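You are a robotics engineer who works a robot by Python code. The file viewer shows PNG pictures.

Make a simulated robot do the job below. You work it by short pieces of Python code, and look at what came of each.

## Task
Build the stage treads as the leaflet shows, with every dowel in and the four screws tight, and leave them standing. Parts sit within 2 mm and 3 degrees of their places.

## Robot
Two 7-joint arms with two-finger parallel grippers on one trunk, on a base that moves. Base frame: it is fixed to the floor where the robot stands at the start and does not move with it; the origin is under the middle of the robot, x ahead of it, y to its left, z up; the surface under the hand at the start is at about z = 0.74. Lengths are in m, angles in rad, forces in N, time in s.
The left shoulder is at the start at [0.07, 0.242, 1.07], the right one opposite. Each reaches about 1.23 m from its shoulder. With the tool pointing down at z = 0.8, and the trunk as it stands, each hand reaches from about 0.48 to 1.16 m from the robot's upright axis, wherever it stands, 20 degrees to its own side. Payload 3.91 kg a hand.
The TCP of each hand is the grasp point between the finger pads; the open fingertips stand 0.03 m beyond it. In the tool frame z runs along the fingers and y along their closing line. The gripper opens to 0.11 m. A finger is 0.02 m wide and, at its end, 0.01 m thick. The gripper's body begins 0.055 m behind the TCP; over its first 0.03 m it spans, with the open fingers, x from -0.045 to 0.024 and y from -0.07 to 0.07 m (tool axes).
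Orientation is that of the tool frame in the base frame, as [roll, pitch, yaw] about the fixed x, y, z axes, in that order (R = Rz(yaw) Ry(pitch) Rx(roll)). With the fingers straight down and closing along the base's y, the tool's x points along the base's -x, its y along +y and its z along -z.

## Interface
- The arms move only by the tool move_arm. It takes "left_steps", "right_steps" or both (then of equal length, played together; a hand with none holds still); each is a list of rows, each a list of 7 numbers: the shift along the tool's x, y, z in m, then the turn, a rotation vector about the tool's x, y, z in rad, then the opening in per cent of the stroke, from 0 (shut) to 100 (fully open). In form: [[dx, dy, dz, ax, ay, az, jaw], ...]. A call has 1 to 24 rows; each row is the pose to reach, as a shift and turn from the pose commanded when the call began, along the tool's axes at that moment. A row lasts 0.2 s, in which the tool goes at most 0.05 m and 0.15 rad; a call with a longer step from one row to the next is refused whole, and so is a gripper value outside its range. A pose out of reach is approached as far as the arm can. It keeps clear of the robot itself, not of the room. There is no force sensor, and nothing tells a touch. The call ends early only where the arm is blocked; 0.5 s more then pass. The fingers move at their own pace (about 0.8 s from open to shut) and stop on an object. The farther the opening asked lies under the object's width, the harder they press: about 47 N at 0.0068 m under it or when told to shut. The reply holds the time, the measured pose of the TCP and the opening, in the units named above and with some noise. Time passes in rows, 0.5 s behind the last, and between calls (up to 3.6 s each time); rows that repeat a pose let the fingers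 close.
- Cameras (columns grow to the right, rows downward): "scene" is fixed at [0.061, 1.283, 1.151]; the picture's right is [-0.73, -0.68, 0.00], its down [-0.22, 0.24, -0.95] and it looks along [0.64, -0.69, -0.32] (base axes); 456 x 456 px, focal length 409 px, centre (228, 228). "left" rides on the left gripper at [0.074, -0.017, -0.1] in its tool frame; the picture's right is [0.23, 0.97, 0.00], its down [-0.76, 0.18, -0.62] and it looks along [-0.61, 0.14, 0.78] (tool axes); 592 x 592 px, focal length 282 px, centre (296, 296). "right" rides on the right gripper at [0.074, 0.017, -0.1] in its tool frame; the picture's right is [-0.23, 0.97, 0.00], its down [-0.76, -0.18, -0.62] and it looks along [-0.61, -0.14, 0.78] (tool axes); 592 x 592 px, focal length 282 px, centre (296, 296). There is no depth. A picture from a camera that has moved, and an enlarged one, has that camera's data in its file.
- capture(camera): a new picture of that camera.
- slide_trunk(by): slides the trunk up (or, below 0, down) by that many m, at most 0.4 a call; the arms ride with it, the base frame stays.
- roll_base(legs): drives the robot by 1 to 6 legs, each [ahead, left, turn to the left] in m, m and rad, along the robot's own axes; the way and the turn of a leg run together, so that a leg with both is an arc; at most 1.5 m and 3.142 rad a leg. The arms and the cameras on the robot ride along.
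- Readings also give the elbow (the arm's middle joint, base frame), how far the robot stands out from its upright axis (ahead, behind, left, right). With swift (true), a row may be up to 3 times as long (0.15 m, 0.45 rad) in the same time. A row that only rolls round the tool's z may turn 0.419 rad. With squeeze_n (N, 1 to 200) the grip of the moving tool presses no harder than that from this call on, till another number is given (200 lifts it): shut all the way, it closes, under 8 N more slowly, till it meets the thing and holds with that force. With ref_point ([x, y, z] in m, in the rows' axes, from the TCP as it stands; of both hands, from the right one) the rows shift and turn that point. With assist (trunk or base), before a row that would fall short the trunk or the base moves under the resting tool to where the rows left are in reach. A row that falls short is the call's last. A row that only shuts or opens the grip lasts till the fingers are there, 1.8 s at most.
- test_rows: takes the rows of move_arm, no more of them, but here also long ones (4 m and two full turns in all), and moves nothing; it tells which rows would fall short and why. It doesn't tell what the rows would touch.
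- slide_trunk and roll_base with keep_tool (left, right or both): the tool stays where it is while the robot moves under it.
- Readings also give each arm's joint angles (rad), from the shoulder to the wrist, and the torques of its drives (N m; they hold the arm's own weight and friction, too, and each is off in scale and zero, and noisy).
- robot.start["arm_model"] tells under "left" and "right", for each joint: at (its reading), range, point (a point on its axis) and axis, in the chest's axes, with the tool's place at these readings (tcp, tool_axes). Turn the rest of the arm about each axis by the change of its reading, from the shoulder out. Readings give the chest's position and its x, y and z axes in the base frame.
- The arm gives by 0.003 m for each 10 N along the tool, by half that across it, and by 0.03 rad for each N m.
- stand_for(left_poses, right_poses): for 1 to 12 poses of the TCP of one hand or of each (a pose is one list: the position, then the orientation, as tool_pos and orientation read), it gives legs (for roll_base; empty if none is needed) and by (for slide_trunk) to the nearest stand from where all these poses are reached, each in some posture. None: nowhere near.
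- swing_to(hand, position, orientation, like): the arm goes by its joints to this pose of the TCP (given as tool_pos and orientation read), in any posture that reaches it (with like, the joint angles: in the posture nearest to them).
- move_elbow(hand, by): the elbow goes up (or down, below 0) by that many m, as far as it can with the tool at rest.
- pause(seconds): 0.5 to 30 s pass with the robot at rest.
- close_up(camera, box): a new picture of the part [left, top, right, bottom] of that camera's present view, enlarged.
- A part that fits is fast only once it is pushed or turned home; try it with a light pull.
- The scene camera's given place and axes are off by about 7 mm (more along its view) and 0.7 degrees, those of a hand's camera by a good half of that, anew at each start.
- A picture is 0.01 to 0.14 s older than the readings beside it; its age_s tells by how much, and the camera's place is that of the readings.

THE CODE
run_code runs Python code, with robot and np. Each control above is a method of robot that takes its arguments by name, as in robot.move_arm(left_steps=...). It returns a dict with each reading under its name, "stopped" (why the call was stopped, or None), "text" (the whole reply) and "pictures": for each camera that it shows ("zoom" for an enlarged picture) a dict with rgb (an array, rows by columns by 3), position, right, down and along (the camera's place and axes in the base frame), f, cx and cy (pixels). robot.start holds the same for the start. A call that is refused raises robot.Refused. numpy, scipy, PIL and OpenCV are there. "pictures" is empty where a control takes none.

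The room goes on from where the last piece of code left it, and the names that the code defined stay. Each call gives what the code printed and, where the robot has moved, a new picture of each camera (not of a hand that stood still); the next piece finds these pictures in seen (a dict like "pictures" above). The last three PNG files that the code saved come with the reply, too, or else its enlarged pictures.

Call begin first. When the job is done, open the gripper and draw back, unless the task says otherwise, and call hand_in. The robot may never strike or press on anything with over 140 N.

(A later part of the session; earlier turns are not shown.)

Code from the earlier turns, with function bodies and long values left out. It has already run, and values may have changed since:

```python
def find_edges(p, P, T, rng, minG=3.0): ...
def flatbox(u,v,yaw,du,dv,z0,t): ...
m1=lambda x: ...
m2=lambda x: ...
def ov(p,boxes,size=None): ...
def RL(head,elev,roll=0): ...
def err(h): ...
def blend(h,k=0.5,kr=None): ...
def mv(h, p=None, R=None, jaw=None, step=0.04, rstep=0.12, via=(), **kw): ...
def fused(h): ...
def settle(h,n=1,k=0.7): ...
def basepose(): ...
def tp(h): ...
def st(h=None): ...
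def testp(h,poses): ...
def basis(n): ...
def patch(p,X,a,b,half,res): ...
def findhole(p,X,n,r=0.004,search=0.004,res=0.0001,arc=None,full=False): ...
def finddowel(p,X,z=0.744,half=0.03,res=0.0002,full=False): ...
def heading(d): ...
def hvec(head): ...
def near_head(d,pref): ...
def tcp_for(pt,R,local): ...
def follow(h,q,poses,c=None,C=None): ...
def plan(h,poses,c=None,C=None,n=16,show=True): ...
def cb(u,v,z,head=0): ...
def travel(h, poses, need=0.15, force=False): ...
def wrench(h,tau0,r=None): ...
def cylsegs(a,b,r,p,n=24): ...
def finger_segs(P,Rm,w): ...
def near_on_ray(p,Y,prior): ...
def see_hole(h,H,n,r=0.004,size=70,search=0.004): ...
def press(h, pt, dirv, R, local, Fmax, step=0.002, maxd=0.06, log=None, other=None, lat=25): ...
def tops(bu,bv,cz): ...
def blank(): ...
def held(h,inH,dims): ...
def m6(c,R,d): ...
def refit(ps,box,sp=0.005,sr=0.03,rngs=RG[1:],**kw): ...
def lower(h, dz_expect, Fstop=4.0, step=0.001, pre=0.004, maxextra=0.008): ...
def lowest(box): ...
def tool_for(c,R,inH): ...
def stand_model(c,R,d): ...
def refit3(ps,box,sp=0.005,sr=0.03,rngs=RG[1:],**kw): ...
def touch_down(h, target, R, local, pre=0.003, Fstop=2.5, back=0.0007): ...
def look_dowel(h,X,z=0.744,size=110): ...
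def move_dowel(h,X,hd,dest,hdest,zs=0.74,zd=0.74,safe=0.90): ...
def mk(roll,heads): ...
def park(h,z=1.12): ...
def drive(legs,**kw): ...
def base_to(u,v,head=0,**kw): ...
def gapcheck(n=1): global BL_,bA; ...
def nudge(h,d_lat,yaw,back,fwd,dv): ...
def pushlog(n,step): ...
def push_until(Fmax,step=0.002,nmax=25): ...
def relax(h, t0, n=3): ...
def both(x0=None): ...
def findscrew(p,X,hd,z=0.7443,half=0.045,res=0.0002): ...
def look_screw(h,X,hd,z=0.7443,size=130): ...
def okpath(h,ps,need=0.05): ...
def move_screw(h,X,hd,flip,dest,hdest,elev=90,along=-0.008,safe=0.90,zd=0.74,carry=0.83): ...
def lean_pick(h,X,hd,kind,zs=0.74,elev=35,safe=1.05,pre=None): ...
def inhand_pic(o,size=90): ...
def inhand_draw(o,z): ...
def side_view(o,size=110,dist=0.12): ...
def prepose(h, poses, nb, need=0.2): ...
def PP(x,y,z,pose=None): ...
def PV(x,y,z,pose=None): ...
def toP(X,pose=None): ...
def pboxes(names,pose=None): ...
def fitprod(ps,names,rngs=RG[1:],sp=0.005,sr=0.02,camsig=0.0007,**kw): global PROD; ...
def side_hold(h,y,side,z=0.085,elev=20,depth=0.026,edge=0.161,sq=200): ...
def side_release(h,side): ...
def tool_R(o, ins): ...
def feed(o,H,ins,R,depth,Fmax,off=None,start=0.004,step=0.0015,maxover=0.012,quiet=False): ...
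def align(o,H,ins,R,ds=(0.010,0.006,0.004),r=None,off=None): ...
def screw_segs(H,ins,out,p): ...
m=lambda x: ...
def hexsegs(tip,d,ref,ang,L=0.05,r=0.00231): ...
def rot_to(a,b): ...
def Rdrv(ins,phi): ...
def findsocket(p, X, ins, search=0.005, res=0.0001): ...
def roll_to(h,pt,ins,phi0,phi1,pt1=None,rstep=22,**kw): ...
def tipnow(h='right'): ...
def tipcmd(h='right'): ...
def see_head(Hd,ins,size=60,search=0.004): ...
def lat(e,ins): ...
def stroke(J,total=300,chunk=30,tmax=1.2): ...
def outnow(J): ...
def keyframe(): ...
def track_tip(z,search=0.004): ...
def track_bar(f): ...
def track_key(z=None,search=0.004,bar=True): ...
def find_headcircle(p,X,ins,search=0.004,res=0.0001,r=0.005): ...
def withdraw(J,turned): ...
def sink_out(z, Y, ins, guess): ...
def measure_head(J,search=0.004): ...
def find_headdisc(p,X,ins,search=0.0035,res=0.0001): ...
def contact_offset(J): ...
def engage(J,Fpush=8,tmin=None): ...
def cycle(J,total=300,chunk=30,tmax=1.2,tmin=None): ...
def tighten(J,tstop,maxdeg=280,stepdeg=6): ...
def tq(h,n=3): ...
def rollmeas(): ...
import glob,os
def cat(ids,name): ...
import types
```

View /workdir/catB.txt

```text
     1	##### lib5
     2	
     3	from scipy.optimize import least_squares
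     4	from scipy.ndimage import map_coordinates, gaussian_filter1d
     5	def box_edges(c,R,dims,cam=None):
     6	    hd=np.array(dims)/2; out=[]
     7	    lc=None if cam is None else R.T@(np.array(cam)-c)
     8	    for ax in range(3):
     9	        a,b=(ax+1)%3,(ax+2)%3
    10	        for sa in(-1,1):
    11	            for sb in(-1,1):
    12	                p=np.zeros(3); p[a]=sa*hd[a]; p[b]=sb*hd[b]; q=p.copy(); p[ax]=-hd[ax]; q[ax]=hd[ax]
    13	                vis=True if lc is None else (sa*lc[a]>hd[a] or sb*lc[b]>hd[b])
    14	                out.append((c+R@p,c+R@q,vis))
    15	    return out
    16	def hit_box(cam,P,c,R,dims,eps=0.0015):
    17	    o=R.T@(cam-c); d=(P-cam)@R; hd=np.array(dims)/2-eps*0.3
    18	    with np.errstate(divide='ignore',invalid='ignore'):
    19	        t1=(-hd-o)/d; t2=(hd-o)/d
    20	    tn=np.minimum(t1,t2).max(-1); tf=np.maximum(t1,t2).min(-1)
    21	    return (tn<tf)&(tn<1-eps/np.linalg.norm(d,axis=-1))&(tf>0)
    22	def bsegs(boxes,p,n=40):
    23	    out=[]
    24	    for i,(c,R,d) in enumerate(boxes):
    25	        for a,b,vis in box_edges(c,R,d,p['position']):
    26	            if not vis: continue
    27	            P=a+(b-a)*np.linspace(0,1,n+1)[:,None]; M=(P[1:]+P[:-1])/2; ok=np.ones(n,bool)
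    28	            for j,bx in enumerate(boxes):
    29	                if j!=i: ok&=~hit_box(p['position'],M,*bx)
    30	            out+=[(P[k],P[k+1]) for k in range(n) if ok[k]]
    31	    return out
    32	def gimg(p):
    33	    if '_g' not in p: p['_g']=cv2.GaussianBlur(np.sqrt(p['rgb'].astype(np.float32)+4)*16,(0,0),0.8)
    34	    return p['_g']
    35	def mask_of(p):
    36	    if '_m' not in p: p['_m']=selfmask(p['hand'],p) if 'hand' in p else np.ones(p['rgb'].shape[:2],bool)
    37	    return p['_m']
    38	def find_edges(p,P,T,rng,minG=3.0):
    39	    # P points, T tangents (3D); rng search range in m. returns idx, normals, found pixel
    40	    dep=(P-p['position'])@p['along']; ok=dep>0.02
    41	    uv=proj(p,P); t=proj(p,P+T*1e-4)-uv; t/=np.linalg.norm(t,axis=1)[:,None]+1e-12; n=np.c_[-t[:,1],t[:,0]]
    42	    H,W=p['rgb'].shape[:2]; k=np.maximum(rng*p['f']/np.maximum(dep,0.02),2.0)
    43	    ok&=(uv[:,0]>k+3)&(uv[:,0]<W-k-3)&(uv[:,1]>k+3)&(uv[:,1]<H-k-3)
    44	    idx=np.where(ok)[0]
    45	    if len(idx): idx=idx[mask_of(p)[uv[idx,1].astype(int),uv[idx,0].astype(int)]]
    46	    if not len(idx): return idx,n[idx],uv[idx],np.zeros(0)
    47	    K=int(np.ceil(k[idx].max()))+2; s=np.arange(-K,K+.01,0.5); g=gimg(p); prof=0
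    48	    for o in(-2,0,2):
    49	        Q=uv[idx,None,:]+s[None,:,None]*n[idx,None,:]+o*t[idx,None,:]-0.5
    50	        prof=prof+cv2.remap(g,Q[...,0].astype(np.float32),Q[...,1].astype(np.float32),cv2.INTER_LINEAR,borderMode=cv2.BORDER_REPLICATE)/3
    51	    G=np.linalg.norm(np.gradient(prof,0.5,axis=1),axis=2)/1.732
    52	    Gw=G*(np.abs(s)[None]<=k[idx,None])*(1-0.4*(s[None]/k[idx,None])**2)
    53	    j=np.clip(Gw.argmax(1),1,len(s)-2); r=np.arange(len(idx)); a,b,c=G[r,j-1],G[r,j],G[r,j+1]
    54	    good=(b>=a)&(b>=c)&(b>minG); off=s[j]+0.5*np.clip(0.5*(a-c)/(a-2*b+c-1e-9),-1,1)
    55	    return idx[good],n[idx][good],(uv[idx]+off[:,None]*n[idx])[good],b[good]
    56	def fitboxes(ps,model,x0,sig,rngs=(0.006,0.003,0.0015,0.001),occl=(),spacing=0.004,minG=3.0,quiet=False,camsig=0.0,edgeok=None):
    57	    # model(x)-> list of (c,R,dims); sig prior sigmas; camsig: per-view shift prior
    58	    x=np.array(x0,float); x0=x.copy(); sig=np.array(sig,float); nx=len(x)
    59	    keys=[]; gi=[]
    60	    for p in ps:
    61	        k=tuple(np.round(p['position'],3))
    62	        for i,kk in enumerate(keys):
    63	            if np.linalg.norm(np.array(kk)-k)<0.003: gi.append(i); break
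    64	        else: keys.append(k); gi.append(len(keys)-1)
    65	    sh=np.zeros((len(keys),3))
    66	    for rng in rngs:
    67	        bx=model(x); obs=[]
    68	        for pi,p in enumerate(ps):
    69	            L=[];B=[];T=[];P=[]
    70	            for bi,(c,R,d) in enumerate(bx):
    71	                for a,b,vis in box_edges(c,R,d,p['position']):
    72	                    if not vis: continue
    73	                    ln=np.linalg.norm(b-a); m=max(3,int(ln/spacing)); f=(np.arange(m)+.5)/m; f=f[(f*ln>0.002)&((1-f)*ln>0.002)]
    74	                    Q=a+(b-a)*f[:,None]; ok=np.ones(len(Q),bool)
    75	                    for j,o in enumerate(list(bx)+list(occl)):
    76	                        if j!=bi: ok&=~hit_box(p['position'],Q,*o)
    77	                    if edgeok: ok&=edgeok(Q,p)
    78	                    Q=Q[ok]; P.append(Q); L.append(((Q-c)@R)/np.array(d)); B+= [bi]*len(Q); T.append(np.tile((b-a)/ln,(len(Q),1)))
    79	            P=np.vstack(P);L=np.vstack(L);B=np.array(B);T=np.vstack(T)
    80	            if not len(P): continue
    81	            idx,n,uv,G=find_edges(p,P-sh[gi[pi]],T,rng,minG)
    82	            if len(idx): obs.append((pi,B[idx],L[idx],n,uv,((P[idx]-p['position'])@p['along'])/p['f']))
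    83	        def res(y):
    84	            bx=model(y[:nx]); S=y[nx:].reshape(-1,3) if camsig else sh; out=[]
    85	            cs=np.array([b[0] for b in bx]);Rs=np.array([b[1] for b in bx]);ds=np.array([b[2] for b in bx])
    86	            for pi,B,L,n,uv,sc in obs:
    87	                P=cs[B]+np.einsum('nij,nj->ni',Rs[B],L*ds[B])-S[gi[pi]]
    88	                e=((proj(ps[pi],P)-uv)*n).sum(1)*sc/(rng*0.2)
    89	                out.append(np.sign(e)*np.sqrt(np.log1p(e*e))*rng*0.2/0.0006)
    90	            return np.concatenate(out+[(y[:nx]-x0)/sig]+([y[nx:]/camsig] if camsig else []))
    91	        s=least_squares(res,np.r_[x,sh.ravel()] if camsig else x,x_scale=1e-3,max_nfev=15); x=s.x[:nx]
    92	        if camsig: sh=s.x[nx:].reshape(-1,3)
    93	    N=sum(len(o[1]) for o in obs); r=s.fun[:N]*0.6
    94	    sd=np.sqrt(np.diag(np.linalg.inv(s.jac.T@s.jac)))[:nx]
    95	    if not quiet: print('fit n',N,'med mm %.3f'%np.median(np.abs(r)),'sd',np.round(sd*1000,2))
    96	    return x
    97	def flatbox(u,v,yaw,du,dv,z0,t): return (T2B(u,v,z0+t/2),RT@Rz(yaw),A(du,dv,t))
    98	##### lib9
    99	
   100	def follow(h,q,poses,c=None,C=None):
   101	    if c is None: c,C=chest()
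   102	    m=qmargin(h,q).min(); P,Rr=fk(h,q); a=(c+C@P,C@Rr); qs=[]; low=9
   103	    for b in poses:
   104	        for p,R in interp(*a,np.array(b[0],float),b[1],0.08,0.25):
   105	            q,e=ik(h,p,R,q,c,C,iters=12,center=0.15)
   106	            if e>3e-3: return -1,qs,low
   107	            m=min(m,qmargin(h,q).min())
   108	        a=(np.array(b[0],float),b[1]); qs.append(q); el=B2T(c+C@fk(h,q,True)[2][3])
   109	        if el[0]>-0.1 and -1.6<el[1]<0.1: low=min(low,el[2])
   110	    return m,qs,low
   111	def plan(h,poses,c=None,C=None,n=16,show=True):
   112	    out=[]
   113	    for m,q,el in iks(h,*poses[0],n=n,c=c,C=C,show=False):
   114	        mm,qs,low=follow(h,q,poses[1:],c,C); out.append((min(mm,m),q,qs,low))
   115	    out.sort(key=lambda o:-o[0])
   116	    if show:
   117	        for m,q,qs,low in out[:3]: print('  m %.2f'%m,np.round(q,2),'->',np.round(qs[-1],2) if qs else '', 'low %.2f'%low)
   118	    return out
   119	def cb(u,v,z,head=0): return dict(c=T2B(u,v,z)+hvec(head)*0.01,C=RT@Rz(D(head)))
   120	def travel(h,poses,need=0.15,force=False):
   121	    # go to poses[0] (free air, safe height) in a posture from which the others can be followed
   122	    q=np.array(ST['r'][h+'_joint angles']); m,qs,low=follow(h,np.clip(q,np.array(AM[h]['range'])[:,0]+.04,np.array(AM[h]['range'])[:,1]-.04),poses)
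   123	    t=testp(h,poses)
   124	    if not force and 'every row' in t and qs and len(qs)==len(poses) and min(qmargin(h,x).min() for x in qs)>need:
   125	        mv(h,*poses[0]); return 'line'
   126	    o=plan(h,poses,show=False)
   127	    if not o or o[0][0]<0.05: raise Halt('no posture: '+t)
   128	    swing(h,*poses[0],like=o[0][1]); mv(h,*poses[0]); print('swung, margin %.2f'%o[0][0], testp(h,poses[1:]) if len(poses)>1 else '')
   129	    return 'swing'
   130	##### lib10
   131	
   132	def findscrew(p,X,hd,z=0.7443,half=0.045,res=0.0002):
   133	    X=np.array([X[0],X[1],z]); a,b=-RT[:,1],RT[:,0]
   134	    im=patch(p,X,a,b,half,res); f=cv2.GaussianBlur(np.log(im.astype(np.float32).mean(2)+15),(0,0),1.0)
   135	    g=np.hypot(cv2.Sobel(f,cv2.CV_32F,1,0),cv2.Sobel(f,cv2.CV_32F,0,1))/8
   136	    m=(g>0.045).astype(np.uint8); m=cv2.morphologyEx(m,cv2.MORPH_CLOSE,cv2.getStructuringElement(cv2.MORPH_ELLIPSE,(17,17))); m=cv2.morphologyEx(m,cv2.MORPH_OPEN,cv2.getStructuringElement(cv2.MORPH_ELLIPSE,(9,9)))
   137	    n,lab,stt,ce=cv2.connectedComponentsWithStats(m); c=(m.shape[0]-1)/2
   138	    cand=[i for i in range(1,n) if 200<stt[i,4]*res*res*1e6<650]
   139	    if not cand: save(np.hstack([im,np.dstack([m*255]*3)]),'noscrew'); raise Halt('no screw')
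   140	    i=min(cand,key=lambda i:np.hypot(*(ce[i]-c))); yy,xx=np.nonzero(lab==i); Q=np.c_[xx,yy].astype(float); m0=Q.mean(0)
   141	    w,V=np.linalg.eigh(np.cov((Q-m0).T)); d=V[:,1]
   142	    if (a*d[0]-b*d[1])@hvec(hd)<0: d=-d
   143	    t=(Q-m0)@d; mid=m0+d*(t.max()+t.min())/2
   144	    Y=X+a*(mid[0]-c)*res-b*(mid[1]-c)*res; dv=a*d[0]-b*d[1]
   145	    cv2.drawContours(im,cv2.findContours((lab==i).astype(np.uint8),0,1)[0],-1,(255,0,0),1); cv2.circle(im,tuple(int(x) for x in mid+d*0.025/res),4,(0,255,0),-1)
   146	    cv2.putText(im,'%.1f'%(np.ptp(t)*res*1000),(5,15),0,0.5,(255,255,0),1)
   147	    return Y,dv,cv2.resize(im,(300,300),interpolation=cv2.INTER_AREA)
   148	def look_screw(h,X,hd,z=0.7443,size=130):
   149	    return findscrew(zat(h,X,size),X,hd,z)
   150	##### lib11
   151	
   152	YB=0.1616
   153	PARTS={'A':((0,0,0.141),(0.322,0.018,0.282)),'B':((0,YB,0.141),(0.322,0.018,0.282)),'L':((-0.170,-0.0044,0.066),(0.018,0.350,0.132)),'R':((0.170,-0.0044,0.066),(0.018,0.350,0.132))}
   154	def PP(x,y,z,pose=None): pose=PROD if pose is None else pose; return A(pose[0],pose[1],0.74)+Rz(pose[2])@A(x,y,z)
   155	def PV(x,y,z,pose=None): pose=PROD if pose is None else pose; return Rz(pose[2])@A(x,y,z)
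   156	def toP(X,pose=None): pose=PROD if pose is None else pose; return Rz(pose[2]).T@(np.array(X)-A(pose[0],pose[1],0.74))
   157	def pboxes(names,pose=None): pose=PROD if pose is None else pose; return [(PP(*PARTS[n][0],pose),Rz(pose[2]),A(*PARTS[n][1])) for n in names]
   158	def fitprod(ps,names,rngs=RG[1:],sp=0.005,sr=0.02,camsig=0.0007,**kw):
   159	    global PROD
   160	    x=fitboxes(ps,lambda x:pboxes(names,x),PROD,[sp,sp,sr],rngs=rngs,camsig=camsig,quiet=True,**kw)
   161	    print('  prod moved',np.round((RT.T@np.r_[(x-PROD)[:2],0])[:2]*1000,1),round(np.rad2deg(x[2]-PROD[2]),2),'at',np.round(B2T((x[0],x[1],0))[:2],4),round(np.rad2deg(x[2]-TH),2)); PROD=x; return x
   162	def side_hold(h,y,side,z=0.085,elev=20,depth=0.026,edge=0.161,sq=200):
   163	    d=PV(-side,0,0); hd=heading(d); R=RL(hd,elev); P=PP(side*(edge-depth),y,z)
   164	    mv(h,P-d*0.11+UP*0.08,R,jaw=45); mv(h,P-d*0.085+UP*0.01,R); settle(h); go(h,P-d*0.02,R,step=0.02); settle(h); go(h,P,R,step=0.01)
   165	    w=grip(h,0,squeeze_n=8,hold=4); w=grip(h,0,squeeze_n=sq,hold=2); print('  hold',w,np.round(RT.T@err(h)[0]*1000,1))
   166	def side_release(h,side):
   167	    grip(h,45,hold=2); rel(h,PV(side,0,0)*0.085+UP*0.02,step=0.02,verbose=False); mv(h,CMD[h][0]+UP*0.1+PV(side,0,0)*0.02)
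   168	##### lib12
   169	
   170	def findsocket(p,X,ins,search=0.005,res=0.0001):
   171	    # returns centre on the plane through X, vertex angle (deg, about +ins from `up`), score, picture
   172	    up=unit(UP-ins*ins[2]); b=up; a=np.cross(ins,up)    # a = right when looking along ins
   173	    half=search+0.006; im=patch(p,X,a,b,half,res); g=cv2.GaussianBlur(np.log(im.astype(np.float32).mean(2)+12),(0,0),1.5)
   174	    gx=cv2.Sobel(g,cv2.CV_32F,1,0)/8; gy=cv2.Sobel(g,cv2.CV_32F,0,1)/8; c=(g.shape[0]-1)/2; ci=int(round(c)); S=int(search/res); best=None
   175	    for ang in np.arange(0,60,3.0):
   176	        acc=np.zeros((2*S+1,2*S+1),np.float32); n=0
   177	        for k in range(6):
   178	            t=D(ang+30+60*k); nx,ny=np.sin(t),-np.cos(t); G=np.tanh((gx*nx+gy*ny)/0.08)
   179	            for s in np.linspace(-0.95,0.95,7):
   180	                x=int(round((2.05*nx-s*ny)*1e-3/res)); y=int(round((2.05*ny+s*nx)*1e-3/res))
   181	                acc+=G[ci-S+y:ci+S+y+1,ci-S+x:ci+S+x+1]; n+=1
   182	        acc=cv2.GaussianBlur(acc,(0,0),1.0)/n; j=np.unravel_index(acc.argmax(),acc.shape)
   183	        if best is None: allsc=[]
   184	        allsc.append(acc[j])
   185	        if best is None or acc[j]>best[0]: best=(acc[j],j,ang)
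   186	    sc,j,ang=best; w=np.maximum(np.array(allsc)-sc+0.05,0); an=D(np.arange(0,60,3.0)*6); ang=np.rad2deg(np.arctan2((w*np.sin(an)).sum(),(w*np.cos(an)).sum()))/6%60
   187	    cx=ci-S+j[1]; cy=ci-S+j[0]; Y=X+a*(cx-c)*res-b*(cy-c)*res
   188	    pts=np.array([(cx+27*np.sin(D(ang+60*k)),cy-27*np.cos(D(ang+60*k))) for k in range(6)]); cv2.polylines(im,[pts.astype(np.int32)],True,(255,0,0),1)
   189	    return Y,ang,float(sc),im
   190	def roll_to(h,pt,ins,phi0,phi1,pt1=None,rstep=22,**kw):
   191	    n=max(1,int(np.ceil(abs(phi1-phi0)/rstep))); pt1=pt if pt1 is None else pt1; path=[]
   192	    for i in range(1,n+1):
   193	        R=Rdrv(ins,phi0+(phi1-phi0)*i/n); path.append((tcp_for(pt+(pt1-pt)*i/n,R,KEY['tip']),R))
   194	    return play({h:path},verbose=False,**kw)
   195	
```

View /workdir/catC.txt

```text
     1	##### lib13
     2	
     3	def tipnow(h='right'): P,Rm=meas(h); return P+Rm@KEY['tip']
     4	def tipcmd(h='right'): P,Rm=CMD[h]; return P+Rm@KEY['tip']
     5	def see_head(Hd,ins,size=60,search=0.004):
     6	    z=zat('right',Hd,size); Y,ang,sc,im=findsocket(z,Hd,ins,search=search); return z,Y,ang,sc,im
     7	def lat(e,ins): return e-ins*(e@ins)
     8	def engage(J,Fpush=8):
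     9	    # J: dict(Hd, ins, ang, phi)
    10	    h='right'; ins=J['ins']; Hd=J['Hd']; want=J['ang']-30; phi=J['lo']+((want-J['lo'])%60)
    11	    roll_to(h,Hd-ins*0.026,ins,J['phi'],phi,rstep=8); J['phi']=phi; R=Rdrv(ins,phi); off=J.get('off',np.zeros(3)); msg=[]
    12	    for k,d in enumerate((0.024,0.020,0.018,0.017,0.016,0.016)):
    13	        go(h,tcp_for(Hd-ins*d+off,R,KEY['tip']),R,verbose=False); z,Y,ang,sc,im=see_head(Hd,ins,search=0.003); P,Rm=z['tool']
    14	        e=lat(P+Rm@KEY['tip']-(Y if sc>0.6 else Hd),ins); off=off-e*(0.7 if k<2 else 0.5); msg.append('%.1f'%(np.linalg.norm(e)*1000))
    15	        if k>=2 and np.linalg.norm(e)<0.0006: break
    16	    for d in(0.006,0.003):
    17	        go(h,tcp_for(Hd-ins*d+off,R,KEY['tip']),R,verbose=False,step=0.004); P,Rm=fused(h); e=lat(P+Rm@KEY['tip']-Hd,ins); off=off-e*0.35
    18	    J['off']=off.copy(); t0=tq(h,2); d=-0.003; iT=RT.T@ins
    19	    while d<0.016:
    20	        d+=0.0012; go(h,tcp_for(Hd+ins*d+off,R,KEY['tip']),R,verbose=False,tolp=0.03); f=wrench(h,t0)@iT
    21	        if f>Fpush and d>0.001: break
    22	    def depth():
    23	        P,Rm=fused(h); return (P+Rm@KEY['tip']-Hd)@ins-(meas('left')[0]-J['L0'])@ins*0.5
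    24	    dep=depth(); tries=0
    25	    if dep<0.0022:
    26	        a,b=basis(ins); base=Hd+ins*d+off
    27	        for rr,dph in((0.0008,8),(0.0015,-8),(0.002,12)):
    28	            tries+=1; path=[]
    29	            for t in np.linspace(0,2*np.pi,12):
    30	                Rk=Rdrv(ins,phi+dph*np.sin(t/2)); path.append((tcp_for(base+rr*(np.cos(t)*a+np.sin(t)*b),Rk,KEY['tip']),Rk))
    31	            play({h:path+[(tcp_for(base,R,KEY['tip']),R)]},verbose=False,tolp=0.03); dep=depth()
    32	            if dep>=0.0022: break
    33	    J['ptc']=Hd+ins*d+off; J['t0']=t0
    34	    return 'servo %s d %.1f dep %.1f tries %d'%('/'.join(msg),d*1000,dep*1000,tries),dep
    35	def stroke(J,total=300,chunk=30,tmax=1.2):
    36	    ins=J['ins']; ts=[]; done=0
    37	    while done<total-1e-6:
    38	        c=min(chunk,total-done); p1=J['ptc']+ins*0.003*c/360
    39	        roll_to('right',J['ptc'],ins,J['phi'],J['phi']+c,p1,rstep=15,tolp=0.03,tolr=0.2); J['ptc']=p1; J['phi']+=c; done+=c
    40	        t=ST['r']['right_joint torques'][6]; ts.append(t)
    41	        if t>tmax: break
    42	    return done,ts
    43	def withdraw(J,turned):
    44	    ins=J['ins']; h='right'
    45	    roll_to(h,J['ptc'],ins,J['phi'],J['phi']-3,tolp=0.03,tolr=0.2); J['phi']-=3; R=Rdrv(ins,J['phi'])
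    46	    J['Hd']=J['Hd']+ins*0.003*turned/360
    47	    go(h,tcp_for(J['ptc']-ins*0.014,R,KEY['tip']),R,step=0.004,verbose=False,tolp=0.03); measure_head(J)
    48	def measure_head(J,search=0.004):
    49	    ins=J['ins']; h='right'; pt=J['Hd']-ins*0.026; R=Rdrv(ins,J['phi']); mv(h,tcp_for(pt,R,KEY['tip']),R); obs=[]; ims=[]; angs=[]
    50	    first=J['phi']; seq=[first]+([first-130,J['lo']+30] if first>J['lo']+200 else [first+130,first] )
    51	    for ph in seq:
    52	        if ph!=J['phi']: roll_to(h,pt,ins,J['phi'],ph,rstep=8); J['phi']=ph
    53	        z,Y,ang,sc,im=see_head(J['Hd'],ins,search=search); ims.append(im)
    54	        if sc>0.6: obs.append((z,*proj(z,Y))); angs.append(ang)
    55	    if len(obs)<2: save(np.hstack(ims),'head'); raise Halt('head not seen')
    56	    X,e=tri(obs); J['Htri']=X; J['Hd']=X-ins*((X-J['Hd'])@ins)*J.get('trust',0.5)
    57	    an=D(np.array(angs)*6); J['ang']=np.rad2deg(np.arctan2(np.sin(an).sum(),np.cos(an).sum()))/6%60; J['ims']=np.hstack(ims); J['L0']=meas('left')[0]
    58	def outnow(J): return (J['Hs']-J['Hd'])@J['ins']
    59	def cycle(J,total=300,chunk=30,tmax=1.2):
    60	    m,dep=engage(J); total=min(total,J['hi']-J['phi']); done,ts=stroke(J,total,chunk,tmax); withdraw(J,done)
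    61	    print(m,'| turned %.0f'%done,'t7',np.round(ts,1).tolist(),'| out %.1f (tri %.1f) ang %.0f'%(outnow(J)*1000,(J['Hs']-J['Htri'])@J['ins']*1000,J['ang']))
    62	    return done,ts
    63	##### lib14
    64	
    65	KL=0.1173
    66	def keyframe():
    67	    d=KEY['d']; e1=unit(A(0,1,0)-d*d[1]); return d,e1,np.cross(d,e1)
    68	def track_tip(z,search=0.004):
    69	    zt=intool(z); tip=KEY['tip']; d,e1,e2=keyframe(); r=0.00231
    70	    V=np.array([proj(zt,tip+r*(np.cos(k*np.pi/3)*e1+np.sin(k*np.pi/3)*e2)) for k in range(6)]); c=proj(zt,tip); back=proj(zt,tip-d*0.02)-c; bd=unit(back); sd=A(-bd[1],bd[0])
    71	    o=(V-c)@sd; iL,iR=o.argmin(),o.argmax(); chain=[k for k in np.argsort(o) if k in(iL,iR) or ((V[k]-V[iL])@bd-(V[iR]-V[iL])@bd*(o[k]-o[iL])/(o[iR]-o[iL]))<0]
    72	    segs=[(V[a],V[b],1.0,9) for a,b in zip(chain[:-1],chain[1:])]
    73	    for k in(iL,iR):
    74	        X=tip+r*(np.cos(k*np.pi/3)*e1+np.sin(k*np.pi/3)*e2); segs.append((V[k],proj(zt,X-d*0.03),0.7,22))
    75	    g=cv2.GaussianBlur(np.log(z['rgb'].astype(np.float32)+12),(0,0),1.5); gx=cv2.Sobel(g,cv2.CV_32F,1,0)/8; gy=cv2.Sobel(g,cv2.CV_32F,0,1)/8
    76	    S=int(search*z['f']/0.23); pad=S+400; acc=np.zeros((2*S+1,2*S+1),np.float32); W=0
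    77	    for a,b,w,n in segs:
    78	        t=unit(b-a); G=np.tanh(np.linalg.norm(-gx*t[1]+gy*t[0],axis=2)/0.035); G=np.pad(G,pad)
    79	        for s in np.linspace(0.1,0.9,n):
    80	            q=a+(b-a)*s-0.5; x,y=int(round(q[0]))+pad,int(round(q[1]))+pad; acc+=w*G[y-S:y+S+1,x-S:x+S+1]; W+=w
    81	    acc=cv2.GaussianBlur(acc,(0,0),1.0)/W; j=np.unravel_index(acc.argmax(),acc.shape); uv=c+A(j[1]-S,j[0]-S)
    82	    X=onplane(zt,uv[0],uv[1],tip,d); return X,float(acc[j])
    83	def track_bar(f):
    84	    z=intool(zpic('right',[268,268,328,328])); im=z['rgb'].astype(float); g=im[...,0]
    85	    m=(g>0.5*(np.median(g)+np.percentile(g,98)))&(im[...,0]>0.8*im[...,1]); n,lab,stt,ce=cv2.connectedComponentsWithStats(m.astype(np.uint8))
    86	    cand=[i for i in range(1,n) if 12000<stt[i,4]<40000]
    87	    if not cand: return None
    88	    i=min(cand,key=lambda i:np.hypot(*(ce[i]-296))); return onplane(z,ce[i][0]+.5,ce[i][1]+.5,A(0,0,KEY['ztop']),A(0,0,1))
    89	def track_key(z=None,search=0.004,bar=True):
    90	    f=pic('right'); P,Rm=f['tool']
    91	    if z is None: z=zat('right',P+Rm@(KEY['tip']-KEY['d']*0.005),80,full=f)
    92	    X,sc=track_tip(z,search)
    93	    if bar:
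    94	        b=track_bar(f)
    95	        if b is not None: KEY['top']=b
    96	    if sc>0.55:
    97	        top=KEY['top']; ztl=intool(z); dr=unit(X-ztl['position']); o=ztl['position']-top; L=KEY['len']
    98	        t=-(o@dr)+np.sqrt((o@dr)**2-(o@o-L*L)); KEY['tip']=ztl['position']+dr*t; KEY['d']=unit(KEY['tip']-top)
    99	    return sc,z
   100	##### lib15
   101	
   102	def find_headcircle(p,X,ins,search=0.004,res=0.0001,r=0.005):
   103	    up=unit(UP-ins*ins[2]); b=up; a=np.cross(ins,up); half=search+r+0.001
   104	    im=patch(p,X,a,b,half,res); f=cv2.GaussianBlur(im.astype(np.float32),(0,0),1.5)
   105	    s=(f[...,0]-f[...,2])/(f.sum(2)+40); l=np.log(f.mean(2)+12)
   106	    gs=[cv2.Sobel(s,cv2.CV_32F,*k)/8 for k in((1,0),(0,1))]; gl=[cv2.Sobel(l,cv2.CV_32F,*k)/8 for k in((1,0),(0,1))]
   107	    c=(s.shape[0]-1)/2; ci=int(round(c)); S=int(search/res); best=None
   108	    for rr in(49,50):
   109	        acc=np.zeros((2*S+1,2*S+1),np.float32); th=np.arange(0,2*np.pi,np.pi/30)
   110	        for t in th:
   111	            dx,dy=np.cos(t),np.sin(t); x=int(round(rr*dx)); y=int(round(rr*dy)); sl=(slice(ci-S+y,ci+S+y+1),slice(ci-S+x,ci+S+x+1))
   112	            acc+=np.tanh(np.maximum((gs[0][sl]*dx+gs[1][sl]*dy)/0.015,0)+np.abs(gl[0][sl]*dx+gl[1][sl]*dy)/0.15)
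   113	        acc=cv2.GaussianBlur(acc,(0,0),1.0)/len(th); j=np.unravel_index(acc.argmax(),acc.shape)
   114	        if best is None or acc[j]>best[0]: best=(acc[j],j)
   115	    sc,j=best; cx=ci-S+j[1]; cy=ci-S+j[0]; cv2.circle(im,(int(cx),int(cy)),53,(255,0,0),1)
   116	    return X+a*(cx-c)*res-b*(cy-c)*res,float(sc),im
   117	def contact_offset(J):
   118	    # lateral offset of the key's visible end from the centre of the head (both in the head's face)
   119	    ins=J['ins']; f=pic('right'); P,Rm=f['tool']; T=P+Rm@KEY['tip']; z=zat('right',T,70,full=f)
   120	    X,sk=track_tip(z,0.003); P,Rm=z['tool']; Tv=P+Rm@X; Y,sh,im=find_headcircle(z,Tv,ins)
   121	    zt=intool(z); J['cim']=cv2.resize(draw(z,cylsegs(Y,Y+ins*1e-6,0.0053,z),im=draw(zt,hexsegs(X,KEY['d'],A(0,1,0),0,L=0.01),(0,255,0)))[146:446,146:446],(200,200))
   122	    return lat(Tv-Y,ins),sk,sh,X
   123	def engage(J,Fpush=8):
   124	    h='right'; ins=J['ins']; Hd=J['Hd']; want=J['ang']-30; phi=J['lo']+((want-J['lo'])%60); msg=[]
   125	    roll_to(h,Hd-ins*0.026,ins,J['phi'],phi,rstep=8); J['phi']=phi; off=np.zeros(3)
   126	    for k,d in enumerate((0.024,0.020,0.018,0.017,0.016,0.016)):
   127	        R=Rdrv(ins,phi); go(h,tcp_for(Hd-ins*d+off,R,KEY['tip']),R,verbose=False); z,Y,ang,sc,im=see_head(Hd,ins,size=70,search=0.003); P,Rm=z['tool']
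   128	        old=KEY['tip'].copy()
   129	        if k==0: track_key(z,search=0.003,bar=False)
   130	        e=lat(P+Rm@old-(Y if sc>0.6 else Hd),ins); off=off-e*(0.7 if k<2 else 0.5); msg.append('%.1f'%(np.linalg.norm(e)*1000))
   131	        if k>=2 and np.linalg.norm(e)<0.0007: break
   132	    R=Rdrv(ins,phi); iT=RT.T@ins; at=lambda d: go(h,tcp_for(Hd+ins*d+off,R,KEY['tip']),R,verbose=False,step=0.004,tolp=0.03)
   133	    at(-0.005); P,Rm=fused(h); off=off-lat(P+Rm@KEY['tip']-Hd,ins)*0.3; at(-0.003); t0=tq(h,2); d=-0.003; ok=False
   134	    for tries in range(7):
   135	        while d<0.012:
   136	            d+=0.001; at(d); f=wrench(h,t0)@iT
   137	            if f>3.5 and d>0.0005: break
   138	        e,sk,sh,X=contact_offset(J); msg.append('[d%.0f e%.1f %.1f/%.1f]'%(d*1000,np.linalg.norm(e)*1000,sk,sh))
   139	        P,Rm=fused(h); dep=(P+Rm@KEY['tip']-Hd)@ins
   140	        if np.linalg.norm(e)<0.001 and sh>0.45 and dep>0.0024 and d>0.003: ok=True; break
   141	        if np.linalg.norm(e)<0.00045 and sh>0.45:
   142	            if dep>0.0015 or tries>=2: ok=True; break
   143	            roll_to(h,Hd+ins*(d+0.001)+off,ins,phi,phi+10,rstep=5); roll_to(h,Hd+ins*(d+0.001)+off,ins,phi+10,phi-8,rstep=5); roll_to(h,Hd+ins*(d+0.001)+off,ins,phi-8,phi,rstep=5); continue
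   144	        if sh>0.45 and np.linalg.norm(e)<0.004: 
   145	            d=min(d,0.0005)-0.002; at(d); off=off-e*0.9; at(d)
   146	        else: d=-0.004; at(d); break
   147	    if not ok: at(-0.02); raise Halt('not engaged '+' '.join(msg))
   148	    while d<0.016 and f<Fpush:
   149	        d+=0.001; at(d); f=wrench(h,t0)@iT
   150	    P,Rm=fused(h); dep=(P+Rm@KEY['tip']-Hd)@ins; off=off*0.5+lat(P+Rm@KEY['tip']-Hd,ins)*0.0
   151	    J['ptc']=Hd+ins*d+off; J['t0']=t0; J['dep']=dep
   152	    return ' '.join(msg)+' dep %.1f'%(dep*1000),dep
   153	def withdraw(J,turned):
   154	    ins=J['ins']; h='right'
   155	    roll_to(h,J['ptc'],ins,J['phi'],J['phi']-3,tolp=0.03,tolr=0.2); J['phi']-=3; R=Rdrv(ins,J['phi'])
   156	    J['Hd']=J['Hd']+ins*0.003*turned/360
   157	    go(h,tcp_for(J['ptc']-ins*0.016,R,KEY['tip']),R,step=0.004,verbose=False,tolp=0.03); mv(h,tcp_for(J['Hd']-ins*0.03,R,KEY['tip']),R)
   158	    sc,z=track_key(search=0.007); J['ksc']=sc; measure_head(J)
   159	def cycle(J,total=300,chunk=30,tmax=1.2):
   160	    m,dep=engage(J); total=min(total,J['hi']-J['phi']); done,ts=stroke(J,total,chunk,tmax); withdraw(J,done)
   161	    print(m,'| turned %.0f'%done,'t7',' '.join('%.1f'%t for t in ts),'| out %.1f (tri %.1f) ang %.0f'%(outnow(J)*1000,(J['Hs']-J['Htri'])@J['ins']*1000,J['ang']),'key',np.round(KEY['tip']*1000,1),round(J['ksc'],2))
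   162	    return done,ts
   163	
```

View /workdir/catD.txt

```text
     1	##### lib16
     2	
     3	def sink_out(z,Y,ins,guess):
     4	    # protrusion of the head from the parallax between head (centre Y) and countersink
     5	    up=unit(UP-ins*ins[2]); a=np.cross(ins,up); g=cv2.GaussianBlur(np.log(z['rgb'].astype(np.float32)+12),(0,0),1.2)
     6	    th=np.arange(0,2*np.pi,np.pi/45); U=np.cos(th)[:,None]*a+np.sin(th)[:,None]*up; outs=np.arange(max(-0.002,guess-0.008),guess+0.008,0.0002); sc=[]
     7	    def samp(P): uv=(proj(z,P)-0.5).astype(np.float32); return cv2.remap(g,uv[None,:,0],uv[None,:,1],cv2.INTER_LINEAR)[0]
     8	    o=z['position']
     9	    for s in outs:
    10	        C=Y+ins*s; P=C+U*0.0055; Q=o+(P-o)*(((Y-o)@ins)/((P-o)@ins))[:,None]; vis=np.linalg.norm(Q-Y,axis=1)>0.0052
    11	        dlt=(samp(C+U*0.00575)-samp(C+U*0.00525)).mean(1); sc.append((np.tanh(dlt/0.4)*vis).sum()/max(vis.sum(),25))
    12	    j=int(np.argmax(sc)); return outs[j],sc[j]
    13	def measure_head(J,search=0.004):
    14	    ins=J['ins']; h='right'; pt=J['Hd']-ins*0.026; R=Rdrv(ins,J['phi']); mv(h,tcp_for(pt,R,KEY['tip']),R); obs=[]; ims=[]; angs=[]; outs=[]
    15	    first=J['phi']; seq=[first]+([first-130,J['lo']+30] if first>J['lo']+200 else [first+130,first] )
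    16	    for ph in seq:
    17	        if ph!=J['phi']: roll_to(h,pt,ins,J['phi'],ph,rstep=8); J['phi']=ph
    18	        z,Y,ang,sc,im=see_head(J['Hd'],ins,search=search); ims.append(im)
    19	        if sc>0.6: obs.append((z,*proj(z,Y))); angs.append(ang); outs.append(sink_out(z,Y,ins,outnow(J)))
    20	    if len(obs)<2: save(np.hstack(ims),'head'); raise Halt('head not seen')
    21	    X,e=tri(obs); J['Htri']=X; J['Hd']=X-ins*((X-J['Hd'])@ins)*J.get('trust',0.5)
    22	    an=D(np.array(angs)*6); J['ang']=np.rad2deg(np.arctan2(np.sin(an).sum(),np.cos(an).sum()))/6%60; J['ims']=np.hstack(ims); J['L0']=meas('left')[0]
    23	    good=[o for o,s in outs if s>0.3]; J['outs']=[(round(o*1000,1),round(float(s),2)) for o,s in outs]
    24	    if good: J['Hs']=J['Hd']+ins*np.mean(good)
    25	def cycle(J,total=300,chunk=30,tmax=1.2):
    26	    m,dep=engage(J); total=min(total,J['hi']-J['phi']); done,ts=stroke(J,total,chunk,tmax); withdraw(J,done)
    27	    print(m,'| turned %.0f'%done,'t7',' '.join('%.1f'%t for t in ts),'| out %.1f'%(outnow(J)*1000),[float(o[0]) for o in J['outs']],'ang %.0f'%J['ang'],'key',np.round(KEY['tip']*1000,1),round(J['ksc'],2))
    28	    return done,ts
    29	##### lib17
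    30	
    31	def find_headdisc(p,X,ins,search=0.0035,res=0.0001):
    32	    up=unit(UP-ins*ins[2]); b=up; a=np.cross(ins,up); half=search+0.0065
    33	    im=patch(p,X,a,b,half,res); f=cv2.GaussianBlur(im.astype(np.float32),(0,0),1.0)
    34	    s=(f[...,0]-f[...,2])/(f.sum(2)+20); g=(1/(1+np.exp((s-0.085)/0.015)))*(1/(1+np.exp(-(f.mean(2)-24)/4)))
    35	    yy,xx=np.mgrid[-62:63,-62:63]; rr=np.hypot(xx,yy); ki=((rr>40)&(rr<=49.5)).astype(np.float32); ko=((rr>50.5)&(rr<=60)).astype(np.float32)
    36	    acc=cv2.filter2D(g.astype(np.float32),-1,ki/ki.sum()-ko/ko.sum()); c=(s.shape[0]-1)/2; ci=int(round(c)); S=int(search/res)
    37	    sub=acc[ci-S:ci+S+1,ci-S:ci+S+1]; j=np.unravel_index(sub.argmax(),sub.shape); cx=ci-S+j[1]; cy=ci-S+j[0]
    38	    cv2.circle(im,(int(cx),int(cy)),53,(255,0,0),1)
    39	    return X+a*(cx-c)*res-b*(cy-c)*res,float(sub[j]),im
    40	def contact_offset(J):
    41	    ins=J['ins']; f=pic('right'); P,Rm=f['tool']; z=zat('right',P+Rm@KEY['tip'],70,full=f); P,Rm=z['tool']; T=P+Rm@KEY['tip']
    42	    Y,sh,im=find_headdisc(z,T,ins); J['cim']=cv2.resize(im,(200,200))
    43	    d=unit(T-z['position']); par=lat(d/(d@ins),ins)      # parallax of the head per metre of key depth
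    44	    e=lat(T-Y,ins); k=-(e@par)/(par@par)
    45	    return e,k,np.linalg.norm(e+par*k),sh
    46	def engage(J,Fpush=8,tmin=None):
    47	    h='right'; ins=J['ins']; Hd=J['Hd']; want=J['ang']-30; phi=J['lo']+((want-J['lo'])%60); msg=[]
    48	    roll_to(h,Hd-ins*0.026,ins,J['phi'],phi,rstep=8); J['phi']=phi; off=np.zeros(3); iT=RT.T@ins
    49	    for k,d in enumerate((0.024,0.020,0.018,0.017,0.016,0.016)):
    50	        R=Rdrv(ins,phi); go(h,tcp_for(Hd-ins*d+off,R,KEY['tip']),R,verbose=False); z,Y,ang,sc,im=see_head(Hd,ins,size=70,search=0.003); P,Rm=z['tool']
    51	        e=lat(P+Rm@KEY['tip']-(Y if sc>0.6 else Hd),ins); off=off-e*(0.7 if k<2 else 0.5); msg.append('%.1f'%(np.linalg.norm(e)*1000))
    52	        if k>=2 and np.linalg.norm(e)<0.0007: break
    53	    at=lambda d: go(h,tcp_for(Hd+ins*d+off,R,KEY['tip']),R,verbose=False,step=0.004,tolp=0.03)
    54	    at(-0.005); at(-0.003); t0=tq(h,2); d=-0.003; ok=False
    55	    for tries in range(6):
    56	        while d<0.011:
    57	            d+=0.001; at(d); f=wrench(h,t0)@iT
    58	            if f>5 and d>0.0005: break
    59	        e,k,side,sh=contact_offset(J); msg.append('[d%.0f k%.1f s%.1f %.1f'%(d*1000,k*1000,side*1000,sh))
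    60	        if sh>0.3 and side<0.0005 and 0.0008<k<0.0055:
    61	            if tmin is None: ok=True; break
    62	            pt=Hd+ins*(d+0.001)+off; roll_to(h,pt,ins,phi,phi+24,rstep=8,tolp=0.03,tolr=0.2); t=np.mean([tq(h,2)[6],ST['r']['right_joint torques'][6]])-t0[6]; msg.append('t%.2f]'%t)
    63	            if t>tmin: ok=True; J['phi']=phi+24; d+=0.001; break
    64	            roll_to(h,pt,ins,phi+24,phi,rstep=8,tolp=0.03,tolr=0.2)
    65	        d=min(d,0.0005)-0.003; at(d)
    66	        if sh>0.3 and np.linalg.norm(e)<0.0045: off=off-e*0.9
    67	        at(d)
    68	    if not ok: at(-0.02); raise Halt('not engaged '+' '.join(msg))
    69	    R=Rdrv(ins,J['phi'])
    70	    while d<0.016 and f<Fpush:
    71	        d+=0.001; at(d); f=wrench(h,t0)@iT
    72	    J['ptc']=Hd+ins*d+off*0.7; J['t0']=t0
    73	    return ' '.join(msg),J['phi']-phi
    74	def cycle(J,total=300,chunk=30,tmax=1.2,tmin=None):
    75	    m,pre=engage(J,tmin=tmin); total=min(total-pre,J['hi']-J['phi']); done,ts=stroke(J,total,chunk,tmax); done+=pre; o0=outnow(J); withdraw(J,done)
    76	    print(m,'| turned %.0f'%done,'t7',' '.join('%.1f'%t for t in ts),'| out %.1f'%(outnow(J)*1000),[float(o[0]) for o in J['outs']],'ang %.0f'%J['ang'],'key',np.round(KEY['tip']*1000,1),round(J['ksc'],2))
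    77	    return done,ts,o0-outnow(J)
    78	
```

```python
import inspect
names=['wrench','cylsegs','finger_segs','near_on_ray','see_hole','tq','press','tops','blank','held','refit','lower','lowest','tool_for','stand_model','refit3','touch_down','look_dowel','move_dowel','mk','park','drive','gapcheck','nudge','pushlog','push_until','relax','both','move_screw','okpath','lean_pick','inhand_pic','inhand_draw','side_view','prepose','tool_R','feed','align','screw_segs','hexsegs','rot_to','Rdrv','tighten','rollmeas','ov','mosaic','tiles','rect']
src=''
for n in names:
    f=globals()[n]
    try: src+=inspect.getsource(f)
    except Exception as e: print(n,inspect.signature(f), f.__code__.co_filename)
open('/workdir/catE.txt','w').write(src); print(len(src))
blank()
```

```text
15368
at 1668 s; pictures: none, as the robot has not moved
```

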